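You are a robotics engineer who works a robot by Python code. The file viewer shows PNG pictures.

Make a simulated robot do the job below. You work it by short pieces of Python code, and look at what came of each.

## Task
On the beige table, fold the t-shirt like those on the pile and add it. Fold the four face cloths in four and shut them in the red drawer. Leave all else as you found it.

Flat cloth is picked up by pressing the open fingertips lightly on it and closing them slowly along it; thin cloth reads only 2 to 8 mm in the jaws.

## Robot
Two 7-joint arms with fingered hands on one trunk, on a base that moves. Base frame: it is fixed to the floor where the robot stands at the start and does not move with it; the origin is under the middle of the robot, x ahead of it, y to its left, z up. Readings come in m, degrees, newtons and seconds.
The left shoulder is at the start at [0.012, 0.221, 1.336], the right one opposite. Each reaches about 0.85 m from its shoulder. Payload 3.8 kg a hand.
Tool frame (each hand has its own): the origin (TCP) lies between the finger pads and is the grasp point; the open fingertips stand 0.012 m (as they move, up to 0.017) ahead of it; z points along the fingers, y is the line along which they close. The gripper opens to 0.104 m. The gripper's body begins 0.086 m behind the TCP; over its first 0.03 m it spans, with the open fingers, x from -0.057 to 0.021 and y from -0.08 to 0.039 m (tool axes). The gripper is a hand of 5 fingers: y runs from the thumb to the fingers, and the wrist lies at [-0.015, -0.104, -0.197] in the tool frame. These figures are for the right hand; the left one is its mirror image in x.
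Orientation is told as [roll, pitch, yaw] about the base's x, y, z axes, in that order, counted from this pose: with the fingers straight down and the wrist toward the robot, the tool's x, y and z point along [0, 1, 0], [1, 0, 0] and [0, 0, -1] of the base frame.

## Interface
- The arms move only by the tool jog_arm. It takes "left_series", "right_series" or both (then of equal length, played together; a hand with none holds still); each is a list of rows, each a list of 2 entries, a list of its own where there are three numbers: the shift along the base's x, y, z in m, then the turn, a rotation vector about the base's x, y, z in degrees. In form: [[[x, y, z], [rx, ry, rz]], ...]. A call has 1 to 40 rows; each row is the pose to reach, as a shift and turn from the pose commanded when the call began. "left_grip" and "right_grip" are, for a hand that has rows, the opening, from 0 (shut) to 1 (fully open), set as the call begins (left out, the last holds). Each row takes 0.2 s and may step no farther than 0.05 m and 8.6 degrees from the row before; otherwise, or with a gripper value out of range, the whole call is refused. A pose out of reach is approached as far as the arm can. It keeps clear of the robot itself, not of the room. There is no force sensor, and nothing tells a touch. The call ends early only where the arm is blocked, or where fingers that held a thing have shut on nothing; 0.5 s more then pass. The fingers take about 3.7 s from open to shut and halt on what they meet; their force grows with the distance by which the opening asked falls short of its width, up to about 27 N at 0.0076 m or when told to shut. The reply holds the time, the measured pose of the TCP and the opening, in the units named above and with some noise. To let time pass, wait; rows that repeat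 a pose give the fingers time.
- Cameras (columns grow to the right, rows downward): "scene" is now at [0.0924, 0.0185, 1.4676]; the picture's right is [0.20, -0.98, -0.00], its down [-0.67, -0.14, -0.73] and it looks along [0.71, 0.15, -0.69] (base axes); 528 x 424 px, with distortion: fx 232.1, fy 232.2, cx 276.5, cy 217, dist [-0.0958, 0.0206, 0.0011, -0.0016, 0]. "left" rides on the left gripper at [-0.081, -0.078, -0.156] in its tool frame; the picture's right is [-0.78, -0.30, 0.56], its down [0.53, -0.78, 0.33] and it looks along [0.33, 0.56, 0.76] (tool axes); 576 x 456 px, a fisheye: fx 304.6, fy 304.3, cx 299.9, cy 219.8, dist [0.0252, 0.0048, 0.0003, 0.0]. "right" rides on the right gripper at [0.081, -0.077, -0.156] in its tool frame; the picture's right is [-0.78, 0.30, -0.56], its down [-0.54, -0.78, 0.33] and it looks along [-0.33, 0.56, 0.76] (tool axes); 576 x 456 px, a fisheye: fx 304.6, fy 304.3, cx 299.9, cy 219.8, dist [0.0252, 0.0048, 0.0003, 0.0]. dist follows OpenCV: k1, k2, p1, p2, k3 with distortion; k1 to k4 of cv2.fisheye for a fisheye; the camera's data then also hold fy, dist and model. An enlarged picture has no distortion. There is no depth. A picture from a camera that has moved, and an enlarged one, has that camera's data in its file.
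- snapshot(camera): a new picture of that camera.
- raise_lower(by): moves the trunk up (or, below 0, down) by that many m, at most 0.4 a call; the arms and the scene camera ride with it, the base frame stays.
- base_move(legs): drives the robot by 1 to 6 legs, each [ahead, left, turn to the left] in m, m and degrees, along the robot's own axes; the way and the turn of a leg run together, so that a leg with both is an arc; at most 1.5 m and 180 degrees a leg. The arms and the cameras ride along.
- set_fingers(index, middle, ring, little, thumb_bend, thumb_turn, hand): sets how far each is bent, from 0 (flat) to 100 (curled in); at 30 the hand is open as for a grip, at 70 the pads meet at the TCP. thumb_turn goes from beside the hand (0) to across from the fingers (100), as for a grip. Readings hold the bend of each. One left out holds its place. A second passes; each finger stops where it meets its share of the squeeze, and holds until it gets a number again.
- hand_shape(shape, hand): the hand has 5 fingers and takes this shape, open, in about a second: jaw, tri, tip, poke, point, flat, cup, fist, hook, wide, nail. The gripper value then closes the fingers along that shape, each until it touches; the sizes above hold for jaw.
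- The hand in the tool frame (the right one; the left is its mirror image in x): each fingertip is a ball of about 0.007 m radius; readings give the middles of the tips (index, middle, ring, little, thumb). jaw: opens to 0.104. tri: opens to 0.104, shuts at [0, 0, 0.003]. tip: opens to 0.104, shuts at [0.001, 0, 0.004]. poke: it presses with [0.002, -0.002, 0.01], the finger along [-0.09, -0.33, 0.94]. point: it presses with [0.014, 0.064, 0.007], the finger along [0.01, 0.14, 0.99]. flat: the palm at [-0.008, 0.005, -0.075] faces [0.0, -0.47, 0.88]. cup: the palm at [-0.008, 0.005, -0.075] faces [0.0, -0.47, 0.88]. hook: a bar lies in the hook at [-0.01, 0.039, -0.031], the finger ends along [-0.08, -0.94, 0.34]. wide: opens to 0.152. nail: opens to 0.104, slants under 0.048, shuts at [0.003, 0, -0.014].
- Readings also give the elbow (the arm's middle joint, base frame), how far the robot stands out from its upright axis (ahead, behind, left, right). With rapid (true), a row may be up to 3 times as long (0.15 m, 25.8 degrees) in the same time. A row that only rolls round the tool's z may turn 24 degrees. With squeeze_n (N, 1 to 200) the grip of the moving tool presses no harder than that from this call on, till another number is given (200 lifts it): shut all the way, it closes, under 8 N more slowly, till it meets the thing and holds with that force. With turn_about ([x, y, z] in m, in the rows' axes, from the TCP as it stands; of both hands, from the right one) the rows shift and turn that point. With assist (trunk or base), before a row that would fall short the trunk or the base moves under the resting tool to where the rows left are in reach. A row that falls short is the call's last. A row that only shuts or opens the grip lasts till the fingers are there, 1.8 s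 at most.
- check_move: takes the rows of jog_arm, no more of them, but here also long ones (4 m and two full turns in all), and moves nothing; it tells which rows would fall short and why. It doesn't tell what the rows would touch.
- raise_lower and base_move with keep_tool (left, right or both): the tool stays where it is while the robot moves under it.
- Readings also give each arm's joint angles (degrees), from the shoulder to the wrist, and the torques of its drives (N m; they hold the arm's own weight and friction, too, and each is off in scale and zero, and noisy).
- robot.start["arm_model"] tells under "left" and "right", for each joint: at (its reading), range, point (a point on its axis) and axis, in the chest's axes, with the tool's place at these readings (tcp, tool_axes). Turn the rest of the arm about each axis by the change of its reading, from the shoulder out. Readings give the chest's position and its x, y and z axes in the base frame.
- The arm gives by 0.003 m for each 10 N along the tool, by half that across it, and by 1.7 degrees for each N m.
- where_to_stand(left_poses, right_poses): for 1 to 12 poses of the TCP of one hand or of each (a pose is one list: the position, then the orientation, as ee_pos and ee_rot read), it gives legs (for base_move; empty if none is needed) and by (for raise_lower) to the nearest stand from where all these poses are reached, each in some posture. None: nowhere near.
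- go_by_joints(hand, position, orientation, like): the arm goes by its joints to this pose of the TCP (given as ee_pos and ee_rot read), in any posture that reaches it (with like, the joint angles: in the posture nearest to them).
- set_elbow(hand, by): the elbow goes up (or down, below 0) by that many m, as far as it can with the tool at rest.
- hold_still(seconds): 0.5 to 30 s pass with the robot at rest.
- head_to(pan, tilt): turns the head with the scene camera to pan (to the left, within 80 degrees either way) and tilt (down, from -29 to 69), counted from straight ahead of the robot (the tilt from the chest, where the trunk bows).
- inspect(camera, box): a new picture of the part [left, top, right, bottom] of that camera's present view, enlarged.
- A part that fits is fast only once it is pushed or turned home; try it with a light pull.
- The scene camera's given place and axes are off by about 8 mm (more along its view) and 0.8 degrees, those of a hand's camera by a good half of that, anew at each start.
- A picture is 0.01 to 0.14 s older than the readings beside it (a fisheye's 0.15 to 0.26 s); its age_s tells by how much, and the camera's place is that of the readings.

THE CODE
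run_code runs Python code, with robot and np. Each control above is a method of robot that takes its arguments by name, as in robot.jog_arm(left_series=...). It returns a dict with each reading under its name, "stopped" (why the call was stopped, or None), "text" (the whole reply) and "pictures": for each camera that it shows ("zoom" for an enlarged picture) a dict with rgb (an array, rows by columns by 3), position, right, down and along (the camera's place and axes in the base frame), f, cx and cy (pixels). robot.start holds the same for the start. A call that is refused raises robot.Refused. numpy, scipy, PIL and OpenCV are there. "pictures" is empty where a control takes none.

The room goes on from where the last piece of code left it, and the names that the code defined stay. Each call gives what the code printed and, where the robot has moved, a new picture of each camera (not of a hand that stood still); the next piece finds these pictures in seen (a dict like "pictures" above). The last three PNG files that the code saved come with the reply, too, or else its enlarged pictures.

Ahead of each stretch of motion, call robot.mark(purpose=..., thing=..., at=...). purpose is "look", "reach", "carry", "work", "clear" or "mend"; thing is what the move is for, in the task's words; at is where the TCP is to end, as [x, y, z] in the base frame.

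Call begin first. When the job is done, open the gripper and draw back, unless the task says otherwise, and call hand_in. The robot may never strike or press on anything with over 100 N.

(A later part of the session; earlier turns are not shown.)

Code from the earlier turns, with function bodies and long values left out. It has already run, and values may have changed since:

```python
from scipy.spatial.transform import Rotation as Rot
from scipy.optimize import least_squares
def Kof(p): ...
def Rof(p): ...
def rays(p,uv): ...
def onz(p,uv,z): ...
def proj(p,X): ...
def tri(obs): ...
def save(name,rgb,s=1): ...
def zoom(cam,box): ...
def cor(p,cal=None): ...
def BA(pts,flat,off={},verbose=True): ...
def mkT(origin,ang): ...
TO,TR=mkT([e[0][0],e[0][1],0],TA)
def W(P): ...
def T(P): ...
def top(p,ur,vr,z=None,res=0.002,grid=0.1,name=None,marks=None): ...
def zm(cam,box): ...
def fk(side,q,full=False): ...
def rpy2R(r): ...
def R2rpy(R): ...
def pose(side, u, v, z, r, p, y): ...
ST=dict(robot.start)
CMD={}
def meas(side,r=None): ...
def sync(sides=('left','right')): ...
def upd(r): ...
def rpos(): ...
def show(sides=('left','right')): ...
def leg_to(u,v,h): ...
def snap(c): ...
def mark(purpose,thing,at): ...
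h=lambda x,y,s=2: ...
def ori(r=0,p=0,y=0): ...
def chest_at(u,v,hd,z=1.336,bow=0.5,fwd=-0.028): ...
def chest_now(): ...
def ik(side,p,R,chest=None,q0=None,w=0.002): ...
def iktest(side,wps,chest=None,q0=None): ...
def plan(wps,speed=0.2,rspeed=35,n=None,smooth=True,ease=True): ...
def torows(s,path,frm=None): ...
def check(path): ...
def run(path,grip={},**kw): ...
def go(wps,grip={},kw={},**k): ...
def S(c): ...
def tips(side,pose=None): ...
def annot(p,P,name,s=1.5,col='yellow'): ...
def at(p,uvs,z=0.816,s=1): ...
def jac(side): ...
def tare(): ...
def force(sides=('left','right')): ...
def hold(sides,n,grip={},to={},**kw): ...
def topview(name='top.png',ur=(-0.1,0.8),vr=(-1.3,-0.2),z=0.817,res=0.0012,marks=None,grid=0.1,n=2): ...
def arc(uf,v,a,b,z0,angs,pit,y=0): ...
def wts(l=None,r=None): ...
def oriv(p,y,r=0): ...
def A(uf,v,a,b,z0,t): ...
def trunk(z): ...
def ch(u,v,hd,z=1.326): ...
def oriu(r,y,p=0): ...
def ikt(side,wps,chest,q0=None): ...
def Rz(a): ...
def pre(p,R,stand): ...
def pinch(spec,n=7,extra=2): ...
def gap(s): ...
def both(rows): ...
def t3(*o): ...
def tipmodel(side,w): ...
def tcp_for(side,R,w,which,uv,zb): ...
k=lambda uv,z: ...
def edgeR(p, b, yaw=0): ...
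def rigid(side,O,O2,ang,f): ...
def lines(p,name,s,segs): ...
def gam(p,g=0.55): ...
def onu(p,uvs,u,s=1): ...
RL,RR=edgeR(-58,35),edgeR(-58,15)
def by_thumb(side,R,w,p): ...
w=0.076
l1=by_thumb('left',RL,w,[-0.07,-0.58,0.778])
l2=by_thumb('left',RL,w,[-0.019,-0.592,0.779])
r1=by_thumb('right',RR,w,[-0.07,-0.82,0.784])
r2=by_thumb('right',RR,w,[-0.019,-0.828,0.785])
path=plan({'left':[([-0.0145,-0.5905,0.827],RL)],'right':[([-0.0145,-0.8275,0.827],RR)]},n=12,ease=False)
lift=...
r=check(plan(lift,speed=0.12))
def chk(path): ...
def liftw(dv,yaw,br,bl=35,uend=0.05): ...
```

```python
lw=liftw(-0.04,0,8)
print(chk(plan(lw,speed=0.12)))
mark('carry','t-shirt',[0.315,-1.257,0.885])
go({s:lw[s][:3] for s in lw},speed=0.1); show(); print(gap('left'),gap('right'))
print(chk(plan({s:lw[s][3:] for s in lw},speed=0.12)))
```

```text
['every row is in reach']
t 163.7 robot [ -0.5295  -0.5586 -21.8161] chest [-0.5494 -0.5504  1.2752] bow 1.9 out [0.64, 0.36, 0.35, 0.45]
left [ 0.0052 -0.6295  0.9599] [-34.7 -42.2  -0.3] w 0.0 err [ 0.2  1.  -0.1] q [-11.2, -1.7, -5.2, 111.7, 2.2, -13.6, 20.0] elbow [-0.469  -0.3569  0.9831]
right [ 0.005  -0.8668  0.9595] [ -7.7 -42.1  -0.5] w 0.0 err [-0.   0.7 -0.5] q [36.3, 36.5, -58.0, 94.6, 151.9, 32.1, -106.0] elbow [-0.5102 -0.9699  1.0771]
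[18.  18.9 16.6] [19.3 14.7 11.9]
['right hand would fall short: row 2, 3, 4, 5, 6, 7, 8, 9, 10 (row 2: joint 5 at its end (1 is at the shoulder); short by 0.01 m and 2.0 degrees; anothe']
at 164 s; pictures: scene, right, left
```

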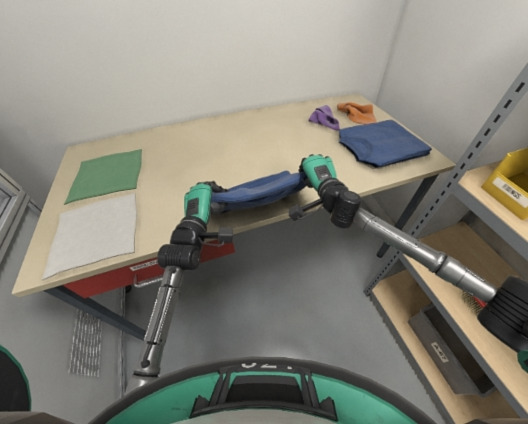

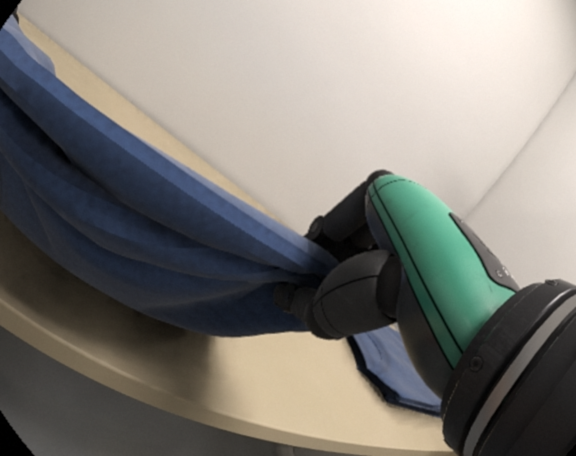

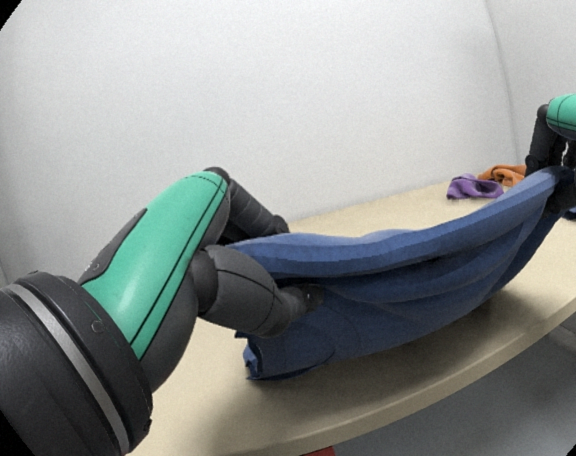

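```python
def ikc(side,p,R,q0,fix,chest=None):
    c,Rc=chest or chest_now(); pt=Rc.T@(np.array(p)-c); Rt=Rc.T@R; q0=np.array(q0,float)
    def f(q):
        a,b=fk(side,q); return np.r_[(a-pt)*100,Rot.from_matrix(b@Rt.T).as_rotvec()*30,[(q[i]-v)*0.1 for i,v in fix.items()],(q-q0)*1e-4]
    s=least_squares(f,q0,x_scale=30); e=f(s.x)
    return s.x,np.linalg.norm(e[:3])*10,fk(side,s.x,True)[2]@Rc.T+c
p=CMD['right'][0]
for pit in (-42,-52,-58,-64):
    q=ST['right_joint angles']; print(pit)
    for q2 in (36,25,15,5,-3,-10):
        q,e,P=ikc('right',p,edgeR(pit,8),q,{1:q2}); print('   ',np.round(q).astype(int),round(e,1),np.round(P[3],3))
print(robot.check_move(right_series=torows('right',[(p,edgeR(-58,8))]))['text'][:200])
```

```text
-42
    [  35   36  -56   95  153   31 -108] 0.0 [-0.512 -0.968  1.073]
    [  22   25  -36   95  163   26 -136] 0.0 [-0.529 -0.913  1.027]
    [  16   15  -25   95  174   23 -161] 0.0 [-0.532 -0.865  1.003]
    [  12    5  -15   95  187   24 -185] 0.0 [-0.529 -0.816  0.992]
    [  10   -3   -8   95  195   25 -203] 0.0 [-0.522 -0.779  0.99 ]
    [  10  -10   -3   95  201   27 -216] 0.0 [-0.513 -0.748  0.993]
-52
    [ 34  36 -59  91 123  31 -79] 0.0 [-0.518 -0.965  1.068]
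    [ 19  25 -37  91 124  18 -99] 0.0 [-0.539 -0.909  1.021]
    [  13   15  -25   91  141   10 -128] 0.0 [-0.544 -0.86   0.999]
    [   9    5  -15   91  191    8 -189] 0.0 [-0.541 -0.812  0.989]
    [   8   -3   -8   91  223   11 -230] 0.0 [-0.534 -0.775  0.987]
    [   7  -10   -2   91  234   16 -248] 0.0 [-0.525 -0.743  0.991]
-58
    [ 35  36 -64  88 108  36 -63] 0.0 [-0.513 -0.965  1.071]
    [ 19  25 -39  88  95  20 -70] 0.0 [-0.54  -0.908  1.021]
    [ 12  15 -26  88  82  10 -68] 0.0 [-0.546 -0.858  0.998]
    [  9   5 -15  88 -13   2  15] 0.0 [-0.544 -0.81   0.988]
    [  7  -3  -7  88 -79   8  73] 0.0 [-0.537 -0.774  0.987]
    [  7 -10  -1  88 -89  15  76] 0.0 [-0.527 -0.743  0.99 ]
-64
    [ 40  36 -74  83 100  45 -50] 0.0 [-0.499 -0.97   1.082]
    [ 20  25 -42  83  76  27 -49] 0.0 [-0.536 -0.908  1.022]
    [ 13  15 -27  83  49  17 -35] 0.0 [-0.544 -0.858  0.999]
    [  9   5 -16  83   4  12   0] 0.0 [-0.543 -0.811  0.988]
    [  7  -3  -7  83 -36  14  30] 0.0 [-0.536 -0.774  0.987]
    [  7 -10   0  83 -58  19  46] 0.0 [-0.526 -0.744  0.99 ]
every row is in reach
right fingertips at the last pose, as now bent (base frame): [[0.979, -0.231, 0.962], [0.983, -0.252, 0.96], [0.98, -0.267, 0.961], [0.973, -0.282, 0.971], [0.969, -0.241, 0.948]
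at 165 s; pictures: scene
```

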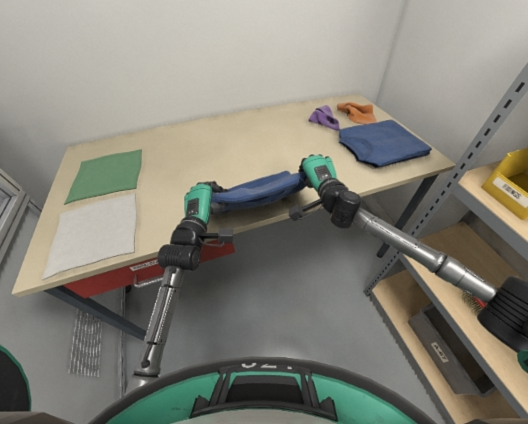

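```python
mark('mend','t-shirt',p)
go({'right':[(p,edgeR(-63,8))]},rspeed=35)
upd(robot.set_elbow(hand='right',by=-0.12)); show(('right',))
qa=np.array(ST['right_joint angles'])
qb,e,P=ikc('right',p,edgeR(-42,8),[12,5,-15,95,7,-24,-5],{1:qa[1]}); print(qb,e)
c,Rc=chest_now()
print([np.round(1000*np.linalg.norm(Rc@fk('right',qa+(qb-qa)*f)[0]+c-p)) for f in np.linspace(0,1,9)])
```

```text
t 167.8 robot [ -0.5295  -0.5586 -21.8161] chest [-0.5495 -0.5506  1.2753] bow 1.9 out [0.63, 0.36, 0.35, 0.33]
right [ 0.0056 -0.8667  0.9596] [ -8.2 -63.2   0.1] w 0.0 err [ 0.6  0.8 -0.4] q [11.2, 11.3, -22.7, 84.0, 37.9, 13.3, -28.2] elbow [-0.5448 -0.8402  0.9938]
[ 14.0589  11.2999 -20.9637  94.5714  -1.0791 -23.309   10.0248] 1.1034853911621074e-05
[np.float64(1.0), np.float64(11.0), np.float64(19.0), np.float64(23.0), np.float64(24.0), np.float64(22.0), np.float64(18.0), np.float64(10.0), np.float64(0.0)]
at 168 s; pictures: scene, right
```

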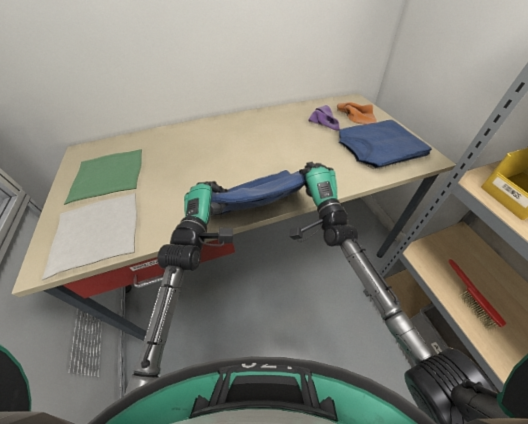

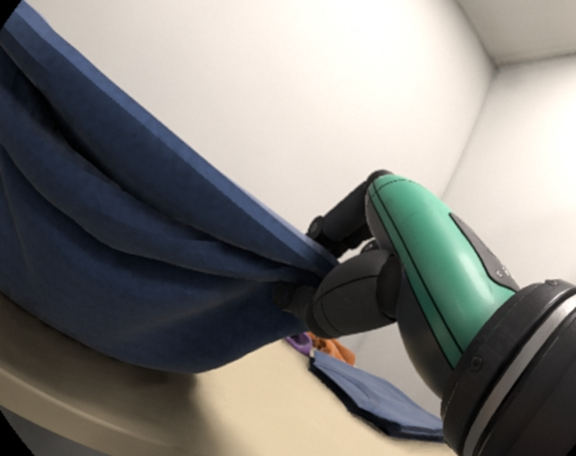

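```python
best=None
for q2 in (11,8,5,2):
  for pit in (-48,-44):
    qb,e,P=ikc('right',p,edgeR(pit,8),[12,5,-15,95,7,-24,-5],{1:q2})
    dv=np.array([Rc@fk('right',qa+(qb-qa)*f)[0]+c-p for f in np.linspace(0,1,9)]); i=np.argmax(np.linalg.norm(dv,axis=1))
    print(q2,pit,np.round(qb),np.round(dv[i]*1000))
    if best is None or np.linalg.norm(dv[i])<best[0]: best=(np.linalg.norm(dv[i]),qb,pit)
print(best)
if best[0]<0.012:
    r=upd(robot.go_by_joints(hand='right',position=list(map(float,W(p))),orientation=list(map(float,R2rpy(TR@edgeR(best[2],8)))),like=list(map(float,best[1]))))
    sync(); show(); print(gap('left'),gap('right'))
    print(chk(plan({s:lw[s][3:] for s in lw},speed=0.12)))
```

```text
11 -48 [ 12.  11. -21.  93.  -9. -14.  17.] [ 4. 21.  0.]
11 -44 [ 13.  11. -21.  94.  -3. -20.  11.] [ 6. 22.  0.]
8 -48 [ 11.   8. -18.  93.  -0. -14.   5.] [ 4. 17.  2.]
8 -44 [ 12.   8. -18.  94.   2. -20.   3.] [ 6. 19.  2.]
5 -48 [ 10.   5. -15.  93.   8. -14.  -6.] [ 5. 13.  4.]
5 -44 [ 11.   5. -15.  94.   7. -20.  -5.] [ 7. 16.  3.]
2 -48 [  9.   2. -12.  93.  16. -15. -17.] [ 6. 10.  5.]
2 -44 [ 11.   2. -12.  94.  11. -21. -13.] [ 8. 14.  5.]
(np.float64(0.012310938928804237), array([  9.3837,   2.0001, -12.255 ,  92.8473,  15.6735, -14.7256, -17.3241]), -48)
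at 168 s; pictures: none, as the robot has not moved
```

```python
qb,e,P=ikc('right',p,edgeR(-44,8),[12,5,-15,95,7,-24,-5],{1:8})
r=upd(robot.go_by_joints(hand='right',position=list(map(float,W(p))),orientation=list(map(float,R2rpy(TR@edgeR(-44,8)))),like=list(map(float,qb))))
sync(); show(); print(gap('left'),gap('right'))
lw2={'left':[([0.03,-0.629,1.05],edgeR(-25,35)),([0.05,-0.629,1.16],edgeR(-12,35))],'right':[([0.03,-0.869,1.05],edgeR(-25,12)),([0.05,-0.871,1.16],edgeR(-12,15))]}
path=plan(lw2,speed=0.12); c_=chk(path); print(c_)
if 'every row' in c_[0] and ST['right_joint angles'][5]<0:
    mark('carry','t-shirt',[0.315,-1.257,0.885]); run(path); show(); print(gap('left'),gap('right'))
    save('a.png',zm('scene',[150,110,380,290])['rgb'],1.8)
```

```text
t 169.3 robot [ -0.5295  -0.5586 -21.8161] chest [-0.5496 -0.5507  1.2753] bow 1.9 out [0.64, 0.36, 0.35, 0.33]
left [ 0.0051 -0.6299  0.9594] [-34.7 -42.2  -0.3] w 0.0 err [0. 0. 0.] q [-11.2, -1.7, -5.2, 111.6, 2.2, -13.4, 19.9] elbow [-0.469  -0.3569  0.9831]
right [ 0.0054 -0.8675  0.9597] [ -7.8 -44.1  -0. ] w 0.0 err [0. 0. 0.] q [12.2, 8.1, -17.9, 94.0, 2.5, -20.0, 2.7] elbow [-0.5339 -0.8304  0.9941]
[18.  17.9 16.6] [19.  16.4 11.4]
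['every row is in reach']
t 171.8 robot [ -0.5295  -0.5586 -21.8161] chest [-0.5492 -0.5508  1.2747] bow 2.0 out [0.69, 0.36, 0.35, 0.34]
left [ 0.0505 -0.6299  1.1599] [-35.1 -11.7   0.1] w 0.0 err [ 0.5 -0.9 -0.1] q [31.7, 11.5, -6.5, 117.2, 15.6, -85.5, 46.1] elbow [-0.2534 -0.3728  1.0392]
right [ 0.0501 -0.8708  1.1598] [-15.2 -11.6  -0. ] w 0.0 err [ 0.1  0.2 -0.2] q [64.5, 12.1, -37.8, 81.0, 21.0, -80.9, 10.3] elbow [-0.3634 -0.9116  1.1609]
[17.2 17.9 16.6] [18.4 16.4 11.4]
at 172 s; pictures: scene, right, left, a.png
```

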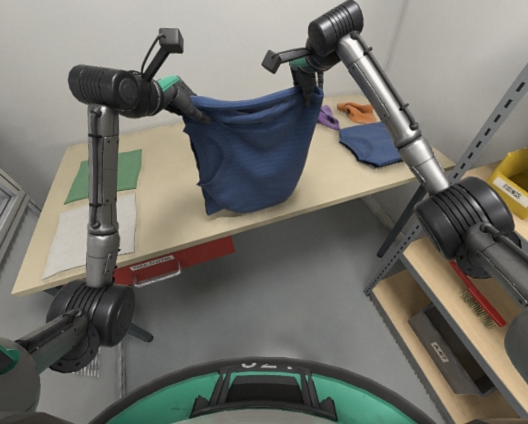

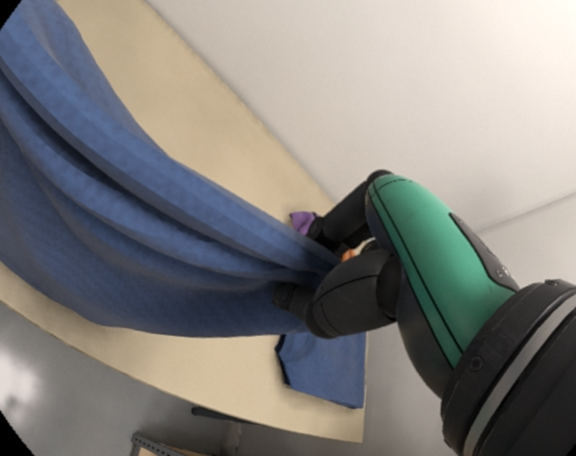

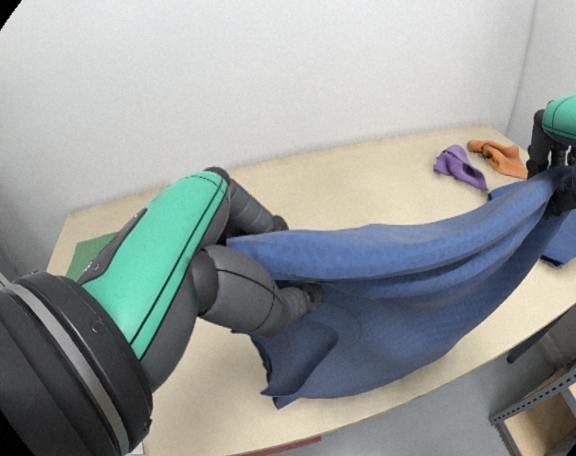

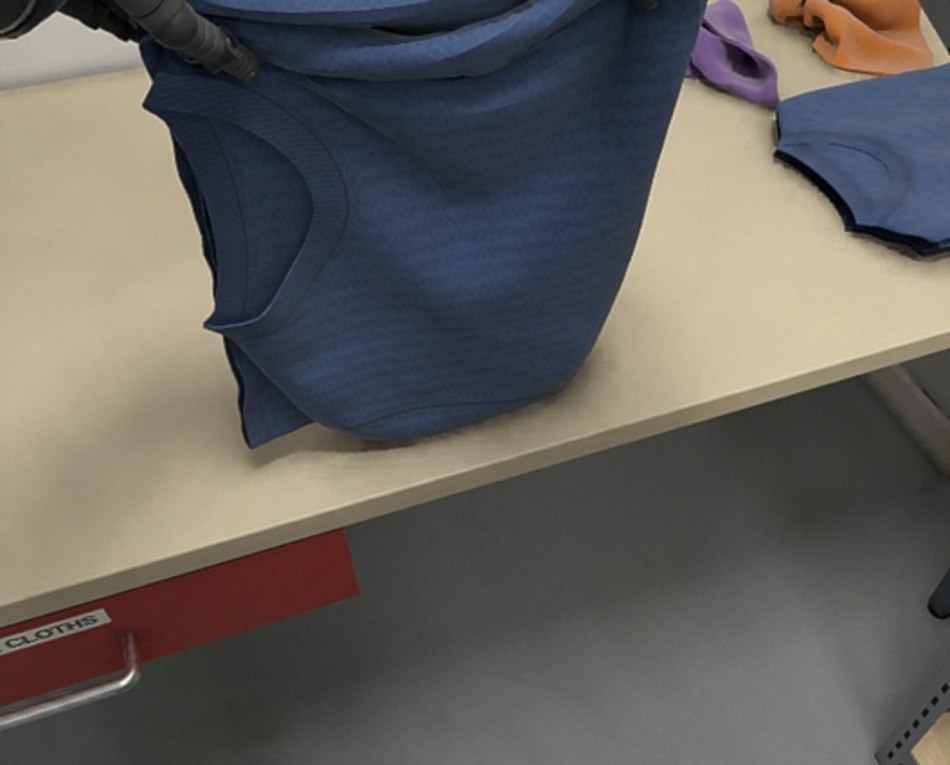

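```python
Ca=zm('scene',[170,80,340,230]); La=zm('left',[230,220,560,440]); Ra=zm('right',[0,60,340,360])
save('a.png',gam(Ca,.65)['rgb'],2); save('b.png',gam(La,.7)['rgb'],1.6); save('c.png',gam(Ra,.7)['rgb'],1.6)
```

```text
at 174 s; pictures: a.png, b.png, c.png
```

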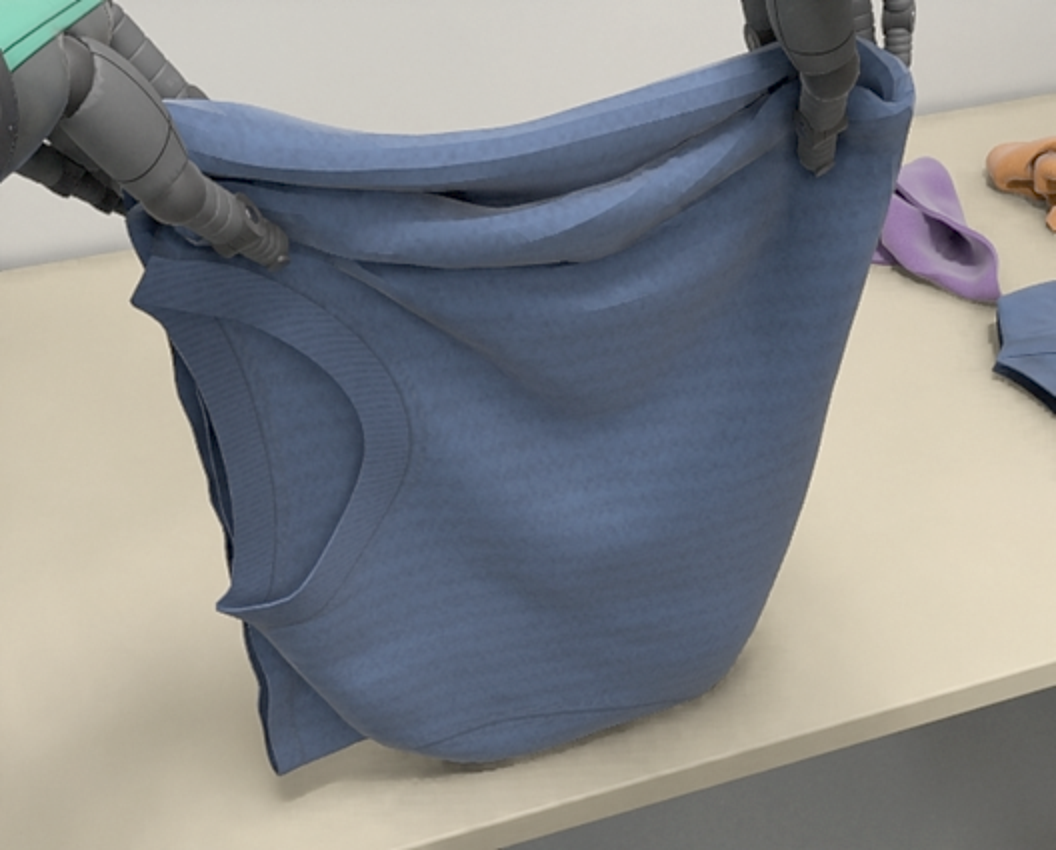

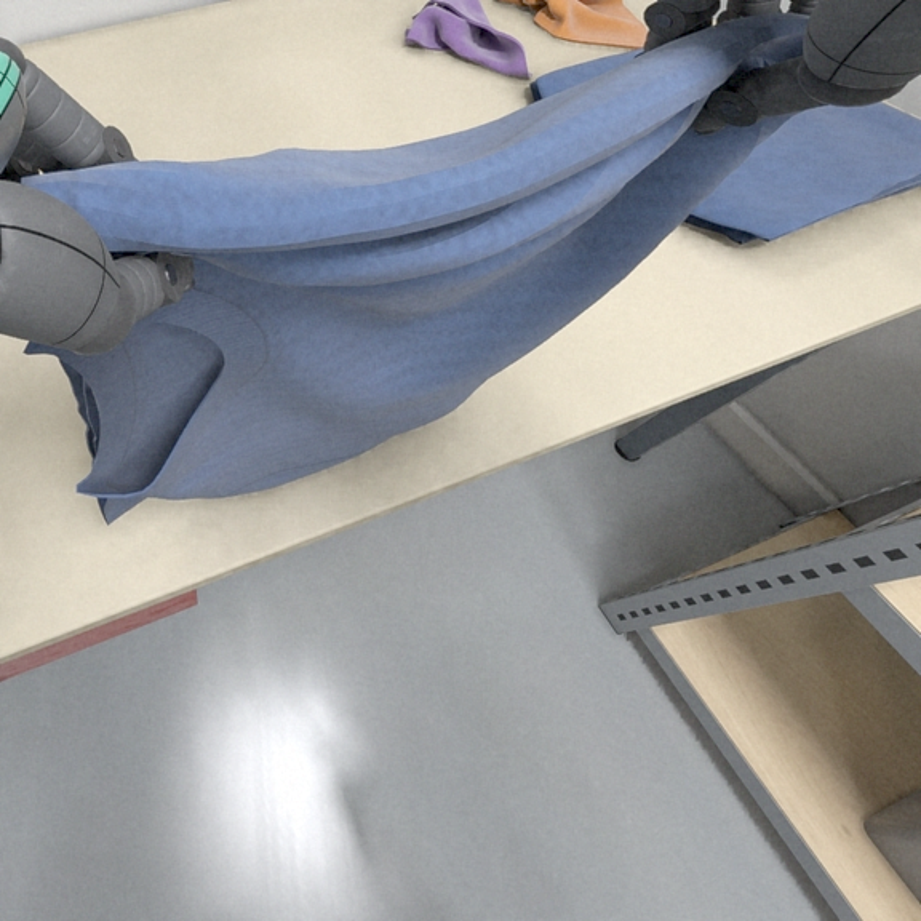

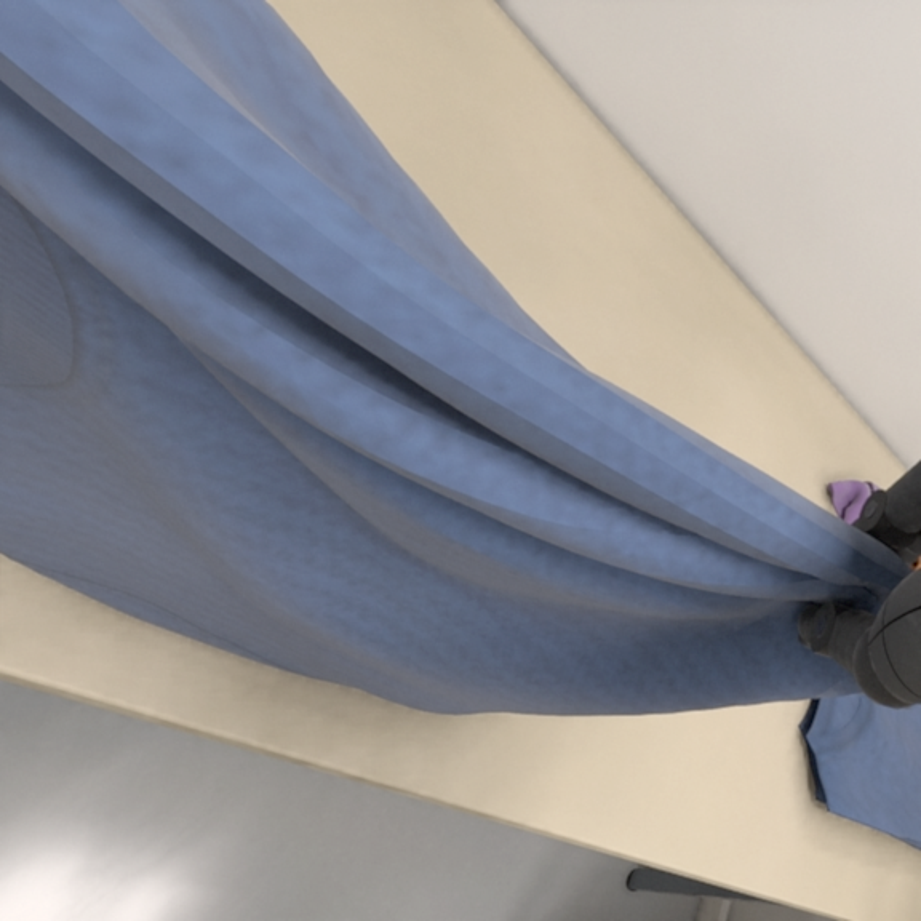

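```python
c=ch(-0.28,-0.55,-22,1.275)
ikt('left',[(CMD['left'][0],CMD['left'][1]),([0.10,-0.52,1.14],edgeR(-10,35)),([0.23,-0.505,1.0],edgeR(5,35)),([0.36,-0.505,0.865],edgeR(20,35))],c)
ikt('right',[(CMD['right'][0],CMD['right'][1]),([0.10,-0.762,1.14],edgeR(-10,15)),([0.23,-0.747,1.0],edgeR(5,15)),([0.36,-0.747,0.865],edgeR(20,15))],c)
c=ch(-0.24,-0.55,-15,1.275)
ikt('left',[([0.10,-0.52,1.14],edgeR(-15,35)),([0.23,-0.505,1.0],edgeR(5,35)),([0.36,-0.505,0.865],edgeR(20,35))],c)
ikt('right',[([0.10,-0.762,1.14],edgeR(-15,15)),([0.23,-0.747,1.0],edgeR(5,15)),([0.36,-0.747,0.865],edgeR(15,15))],c)
path=plan({'left':[([0.09,-0.515,1.155],edgeR(-15,35))],'right':[([0.09,-0.757,1.155],edgeR(-15,15))]},speed=0.12); print(chk(path))
```

```text
l [ 0.05  -0.629  1.16 ] err 65mm 8deg [  65   31  -58  141   29 -112  108] elb [ 0.09 -0.32  1.17] wr [-0.05 -0.58  1.32]
  l [ 0.1  -0.52  1.14] err 79mm 10deg [ 15  57   1 141  54 -80  73] elb [-0.03 -0.15  1.12] wr [ 0.08 -0.4   1.3 ]
  l [ 0.23  -0.505  1.   ] err 0mm 0deg [ -3  51  -1 126  45 -61  65] elb [-0.08 -0.15  1.09] wr [ 0.14 -0.38  1.16]
  l [ 0.36  -0.505  0.865] err 0mm 0deg [ 29  32 -14  70  54 -62  35] elb [ 0.   -0.27  1.06] wr [ 0.31 -0.38  1.04]
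  r [ 0.05  -0.871  1.16 ] err 0mm 0deg [  36   40  -19  141   34 -102   20] elb [-0.27 -0.99  1.1 ] wr [-0.09 -0.83  1.33]
  r [ 0.1   -0.762  1.14 ] err 0mm 0deg [  48   21  -42  131   17 -110   28] elb [-0.18 -0.92  1.09] wr [-0.04 -0.73  1.31]
  r [ 0.23  -0.747  1.   ] err 0mm 0deg [ 52   7 -50  86  16 -90  22] elb [-0.13 -0.86  1.1 ] wr [ 0.14 -0.71  1.2 ]
  r [ 0.36  -0.747  0.865] err 54mm 7deg [ 71 -20 -62  11  34 -55   8] elb [-0.06 -0.74  1.19] wr [ 0.25 -0.72  1.09]
  l [ 0.1  -0.52  1.14] err 99mm 12deg [ 23  32 -10 141  39 -94  60] elb [-0.01 -0.23  1.05] wr [ 0.09 -0.42  1.3 ]
  l [ 0.23  -0.505  1.   ] err 0mm 0deg [  1  31  -3 129  37 -74  53] elb [-0.1  -0.2   1.02] wr [ 0.14 -0.38  1.16]
  l [ 0.36  -0.505  0.865] err 0mm 0deg [ 27  21 -10  74  43 -68  33] elb [-0.   -0.28  1.04] wr [ 0.31 -0.38  1.04]
  r [ 0.1   -0.762  1.14 ] err 24mm 3deg [  51   35  -45  141   23 -112   41] elb [-0.12 -0.97  1.12] wr [-0.02 -0.72  1.31]
  r [ 0.23  -0.747  1.   ] err 0mm 0deg [ 50  24 -54 104  22 -95  33] elb [-0.09 -0.92  1.1 ] wr [ 0.14 -0.71  1.2 ]
  r [ 0.36  -0.747  0.865] err 0mm 0deg [ 66 -10 -54  22  25 -61  13] elb [-0.   -0.76  1.16] wr [ 0.31 -0.71  1.08]
['every row is in reach']
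at 174 s; pictures: scene
```

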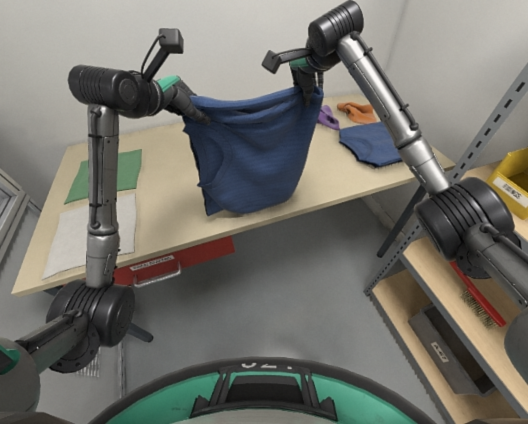

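```python
for st in ((-0.30,-0.52,-3),(-0.28,-0.55,0),(-0.29,-0.56,4)):
    c=ch(*st,1.275); print(st)
    ikt('left',[([0.125,-0.505,1.085],edgeR(-10,35)),([0.23,-0.505,0.98],edgeR(0,35)),([0.355,-0.505,0.865],edgeR(15,35))],c)
    ikt('right',[([0.125,-0.747,1.085],edgeR(-10,15)),([0.23,-0.747,0.98],edgeR(0,15)),([0.355,-0.747,0.865],edgeR(10,15))],c,[40,20,-30,100,20,-80,10])
path=plan({'left':[([0.06,-0.52,1.155],edgeR(-12,35)),([0.11,-0.505,1.10],edgeR(-12,35))],'right':[([0.06,-0.762,1.155],edgeR(-12,15)),([0.11,-0.747,1.10],edgeR(-15,15))]},speed=0.12); print(chk(path))
```

```text
(-0.3, -0.52, -3)
  l [ 0.125 -0.505  1.085] err 0mm 0deg [  9  14 -18 138  19 -81  45] elb [-0.2  -0.24  0.99] wr [-0.   -0.38  1.22]
  l [ 0.23  -0.505  0.98 ] err 0mm 0deg [ 19  10 -17 105  27 -70  37] elb [-0.15 -0.26  1.01] wr [ 0.13 -0.38  1.13]
  l [ 0.355 -0.505  0.865] err 0mm 0deg [ 54  -1 -12  32  37 -54  16] elb [-0.02 -0.33  1.11] wr [ 0.29 -0.38  1.04]
  r [ 0.125 -0.747  1.085] err 0mm 0deg [  23   31  -21  138    7 -104   24] elb [-0.18 -0.89  1.04] wr [-0.01 -0.71  1.26]
  r [ 0.23  -0.747  0.98 ] err 0mm 0deg [ 31  23 -27 104   7 -89  19] elb [-0.14 -0.85  1.05] wr [ 0.13 -0.71  1.17]
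  r [ 0.355 -0.747  0.865] err 0mm 0deg [ 58   3 -30  34   7 -61  10] elb [-0.04 -0.76  1.13] wr [ 0.29 -0.71  1.07]
(-0.28, -0.55, 0)
  l [ 0.125 -0.505  1.085] err 0mm 0deg [  6  15 -15 141  24 -81  42] elb [-0.21 -0.26  0.99] wr [-0.   -0.38  1.22]
  l [ 0.23  -0.505  0.98 ] err 0mm 0deg [ 17  11 -16 108  30 -71  34] elb [-0.16 -0.28  1.  ] wr [ 0.13 -0.38  1.13]
  l [ 0.355 -0.505  0.865] err 0mm 0deg [ 48   0 -14  41  37 -58  16] elb [-0.03 -0.34  1.09] wr [ 0.29 -0.38  1.04]
  r [ 0.125 -0.747  1.085] err 7mm 1deg [  21   26  -22  141   -1 -110   23] elb [-0.15 -0.89  1.03] wr [-0.   -0.71  1.26]
  r [ 0.23  -0.747  0.98 ] err 0mm 0deg [ 25  21 -25 111   2 -94  20] elb [-0.13 -0.87  1.03] wr [ 0.13 -0.71  1.17]
  r [ 0.355 -0.747  0.865] err 0mm 0deg [ 48   7 -27  52   3 -70  14] elb [-0.03 -0.79  1.09] wr [ 0.29 -0.71  1.07]
(-0.29, -0.56, 4)
  l [ 0.125 -0.505  1.085] err 0mm 0deg [ 10  14 -17 136  27 -80  39] elb [-0.22 -0.27  0.99] wr [-0.   -0.38  1.22]
  l [ 0.23  -0.505  0.98 ] err 0mm 0deg [ 21   9 -18 102  31 -70  31] elb [-0.17 -0.29  1.01] wr [ 0.13 -0.38  1.13]
  l [ 0.355 -0.505  0.865] err 1mm 0deg [ 64  -7 -10  12  40 -49   4] elb [-0.01 -0.36  1.16] wr [ 0.29 -0.38  1.04]
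  r [ 0.125 -0.747  1.085] err 10mm 1deg [  19   25  -20  141   -3 -112   22] elb [-0.14 -0.89  1.02] wr [ 0.   -0.71  1.26]
  r [ 0.23  -0.747  0.98 ] err 0mm 0deg [ 23  21 -21 112   0 -95  20] elb [-0.12 -0.87  1.03] wr [ 0.13 -0.71  1.17]
  r [ 0.355 -0.747  0.865] err 0mm 0deg [ 46   9 -23  54   1 -71  14] elb [-0.03 -0.8   1.08] wr [ 0.29 -0.71  1.07]
['every row is in reach']
at 174 s; pictures: scene
```

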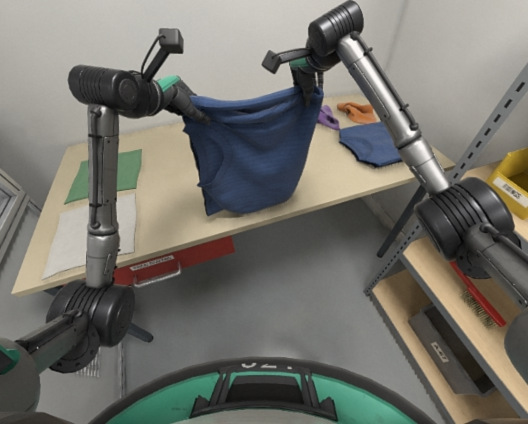

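```python
mark('mend','t-shirt',[0.355,-0.505,0.865])
path=plan({'left':[([0.065,-0.53,1.155],edgeR(-12,35)),([0.135,-0.505,1.08],edgeR(-12,35))],'right':[([0.065,-0.772,1.155],edgeR(-12,15)),([0.135,-0.747,1.08],edgeR(-15,15))]},speed=0.12); c_=chk(path); print(c_)
if 'every row' in c_[0]:
    run(path)
    upd(robot.base_move(legs=[leg_to(-0.305,-0.53,-3)],keep_tool='both')); show(); sync(); print(gap('left'),gap('right'))
    path=plan({'left':[([0.235,-0.505,0.975],edgeR(0,35)),([0.32,-0.505,0.895],edgeR(12,35)),([0.355,-0.505,0.868],edgeR(18,35))],'right':[([0.235,-0.747,0.975],edgeR(0,15)),([0.32,-0.747,0.895],edgeR(8,15)),([0.355,-0.747,0.868],edgeR(10,15))]},speed=0.12); c_=chk(path); print(c_)
```

```text
['every row is in reach']
t 181.6 robot [-0.3066 -0.5263 -3.2161] chest [-0.3263 -0.5273  1.2757] bow 1.9 out [0.49, 0.39, 0.34, 0.52]
left [ 0.1355 -0.5022  1.0801] [-34.9 -11.8   0.2] w 0.0 err [0.5 2.8 0.1] q [6.6, 8.6, -13.8, 135.4, 18.7, -78.5, 37.1] elbow [-0.2196 -0.2744  0.988 ]
right [ 0.1353 -0.7439  1.0805] [-15.2 -14.7   0.2] w 0.0 err [0.3 3.1 0.5] q [46.6, 55.9, -50.6, 136.2, 20.1, -92.8, 53.3] elbow [-0.1681 -0.986   1.158 ]
[17.2 17.9 16.6] [18.4 16.4 11.4]
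['every row is in reach']
at 182 s; pictures: scene, right, left
```

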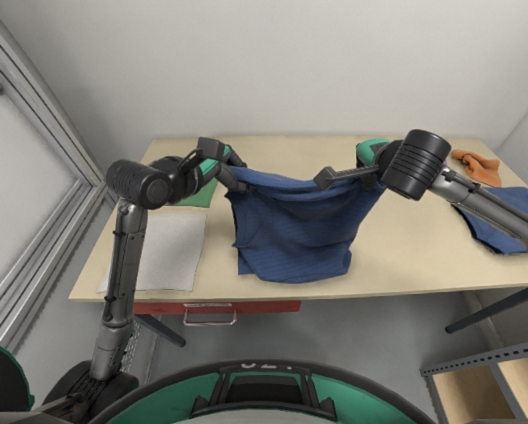

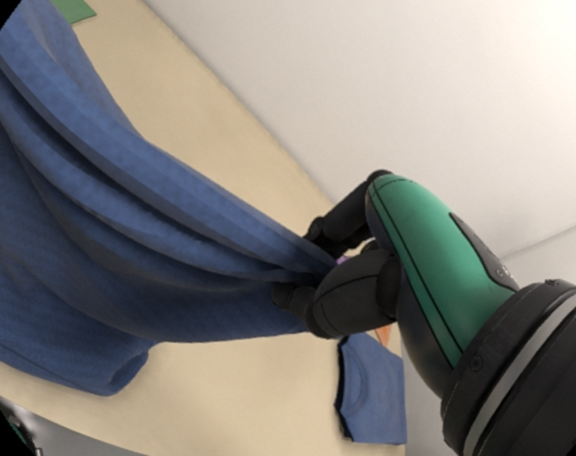

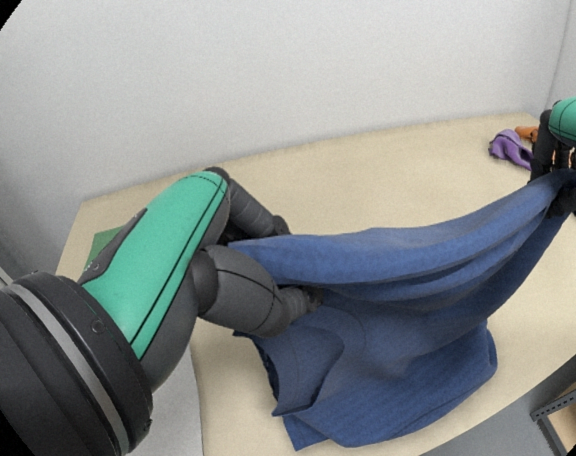

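```python
run(path); show(); print(gap('left'),gap('right'))
save('a.png',zm('scene',[195,160,385,305])['rgb'],2)
topview(ur=(-0.05,0.5),vr=(-0.95,-0.3),z=0.826,res=0.0007,grid=0.05,n=1);
```

```text
t 185.8 robot [-0.3067 -0.5263 -3.2161] chest [-0.3263 -0.5274  1.2768] bow 1.9 out [0.73, 0.39, 0.34, 0.34]
left [ 0.3522 -0.506   0.8684] [-34.8  18.    0.1] w 0.0 err [-2.8 -1.   0.4] q [64.4, -3.1, -8.0, 11.2, 37.3, -50.3, 9.2] elbow [-0.0041 -0.3424  1.1669]
right [ 0.3549 -0.7473  0.8678] [-14.8   9.8  -0. ] w 0.0 err [-0.1 -0.3 -0.2] q [65.4, 5.3, -57.0, 26.5, 30.0, -56.1, 16.9] elbow [-0.0284 -0.7665  1.1589]
[17.8 18.5 17.2] [18.4 15.5 11.4]
at 186 s; pictures: scene, right, left, a.png, top.png
```

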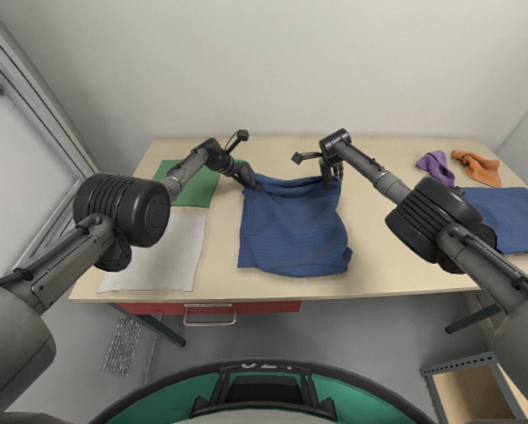

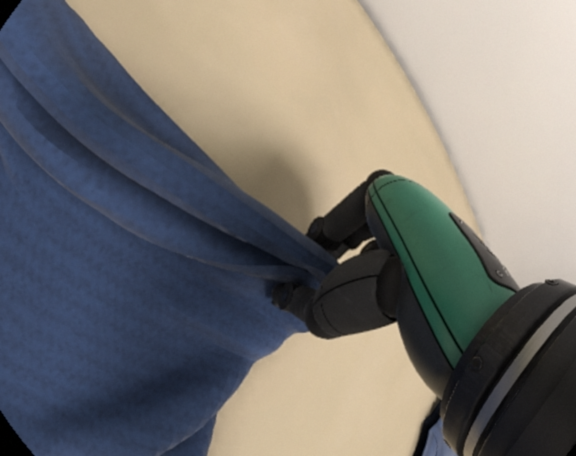

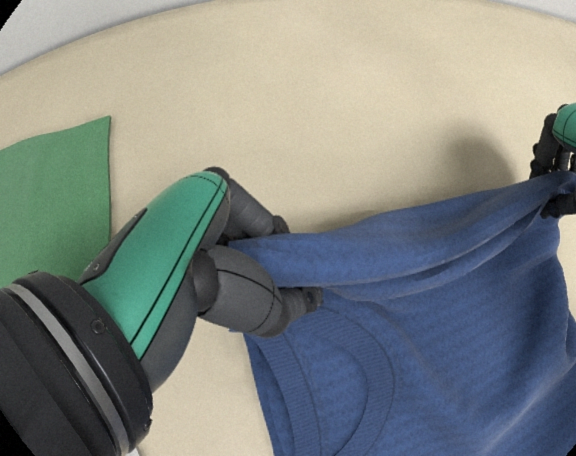

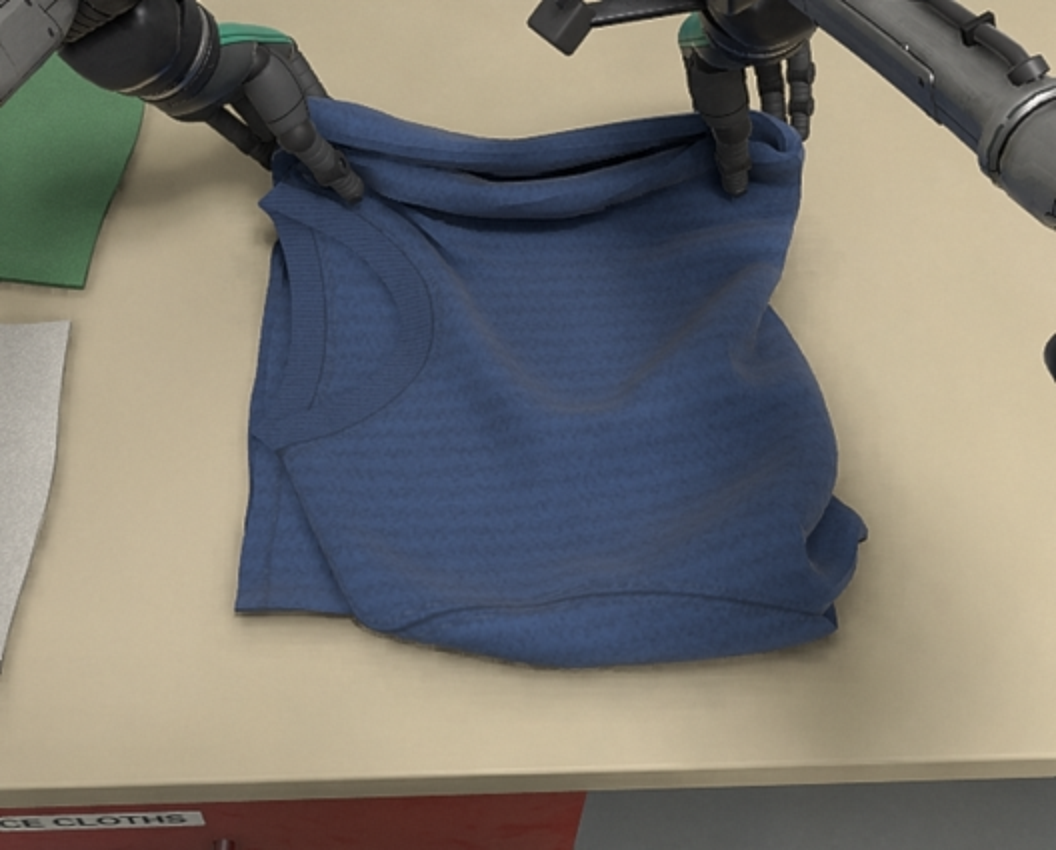

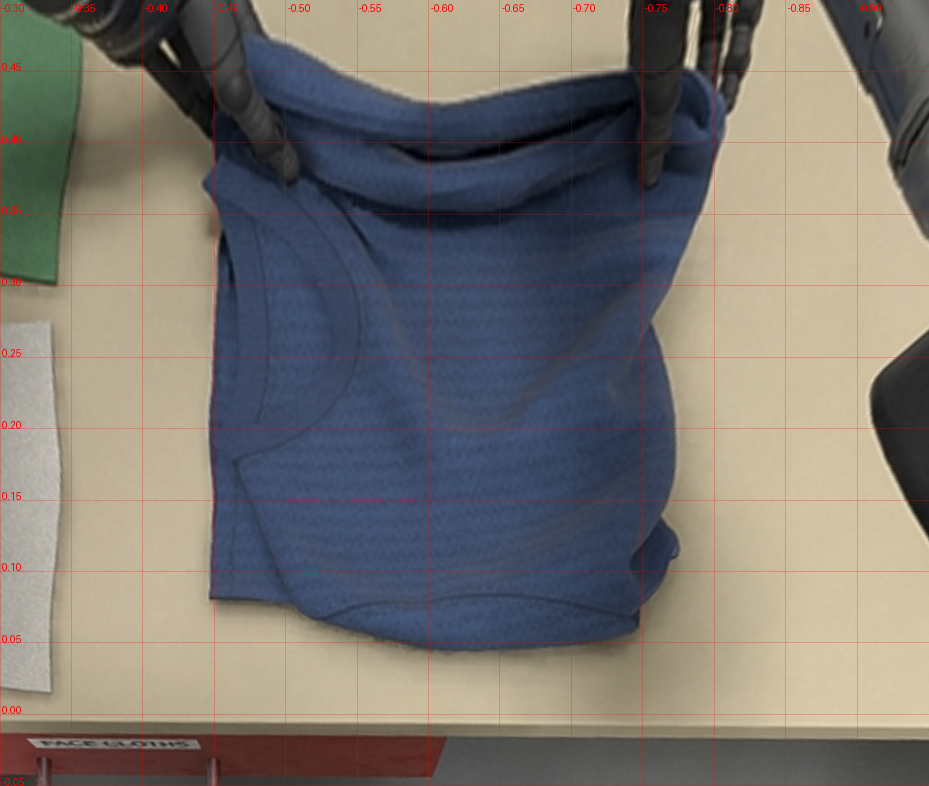

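```python
upd(robot.raise_lower(by=-0.02)); sync(); show()
mark('clear','t-shirt',[0.33,-0.49,0.95])
l0,r0=CMD['left'],CMD['right']
path=plan({'left':[(l0[0]+[0.002,0,0.004],l0[1]),(l0[0]+[0.004,0.008,0.03],l0[1]),(l0[0]+[-0.01,0.03,0.09],edgeR(5,25))],'right':[(r0[0]+[0.002,0,0.004],r0[1]),(r0[0]+[0.01,0,0.03],r0[1]),(r0[0]+[0.0,-0.02,0.09],edgeR(0,10))]},speed=0.05)
for s in path: path[s]=[path[s][0]]*4+path[s]
print(chk(path)); run(path,grip={'left':0.4,'right':0.4}); show()
save('a.png',zm('scene',[195,150,385,305])['rgb'],2)
topview(ur=(-0.05,0.5),vr=(-0.95,-0.3),z=0.826,res=0.0007,grid=0.05,n=1);
```

```text
t 186.5 robot [-0.3066 -0.5264 -3.2161] chest [-0.3257 -0.5272  1.2768] bow 1.9 out [0.73, 0.39, 0.34, 0.34]
left [ 0.3527 -0.5059  0.868 ] [-34.8  18.    0.2] w 0.0 err [0. 0. 0.] q [64.4, -3.1, -8.0, 11.3, 37.2, -50.3, 9.3] elbow [-0.0041 -0.3424  1.1669]
right [ 0.3553 -0.7473  0.8675] [-14.8   9.8  -0.1] w 0.0 err [0. 0. 0.] q [65.4, 5.3, -57.0, 26.6, 30.0, -56.1, 17.0] elbow [-0.0288 -0.7676  1.1589]
['every row is in reach']
t 190.0 robot [-0.3066 -0.5264 -3.2161] chest [-0.3255 -0.5271  1.2756] bow 1.9 out [0.74, 0.39, 0.34, 0.4]
left [ 0.3426 -0.4751  0.9585] [-25.    5.3   0.1] w 0.0421 err [-0.1  0.8  0.5] q [45.2, 10.6, -23.1, 67.1, 32.3, -66.5, 29.0] elbow [-0.0548 -0.278   1.0829]
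right [ 0.3551 -0.7672  0.9581] [-10.1   0.2   0.3] w 0.0412 err [-0.2  0.1  0.6] q [61.6, 24.8, -55.4, 62.4, 31.7, -64.4, 26.1] elbow [-0.0576 -0.8635  1.1499]
at 190 s; pictures: scene, right, left, a.png, top.png
```

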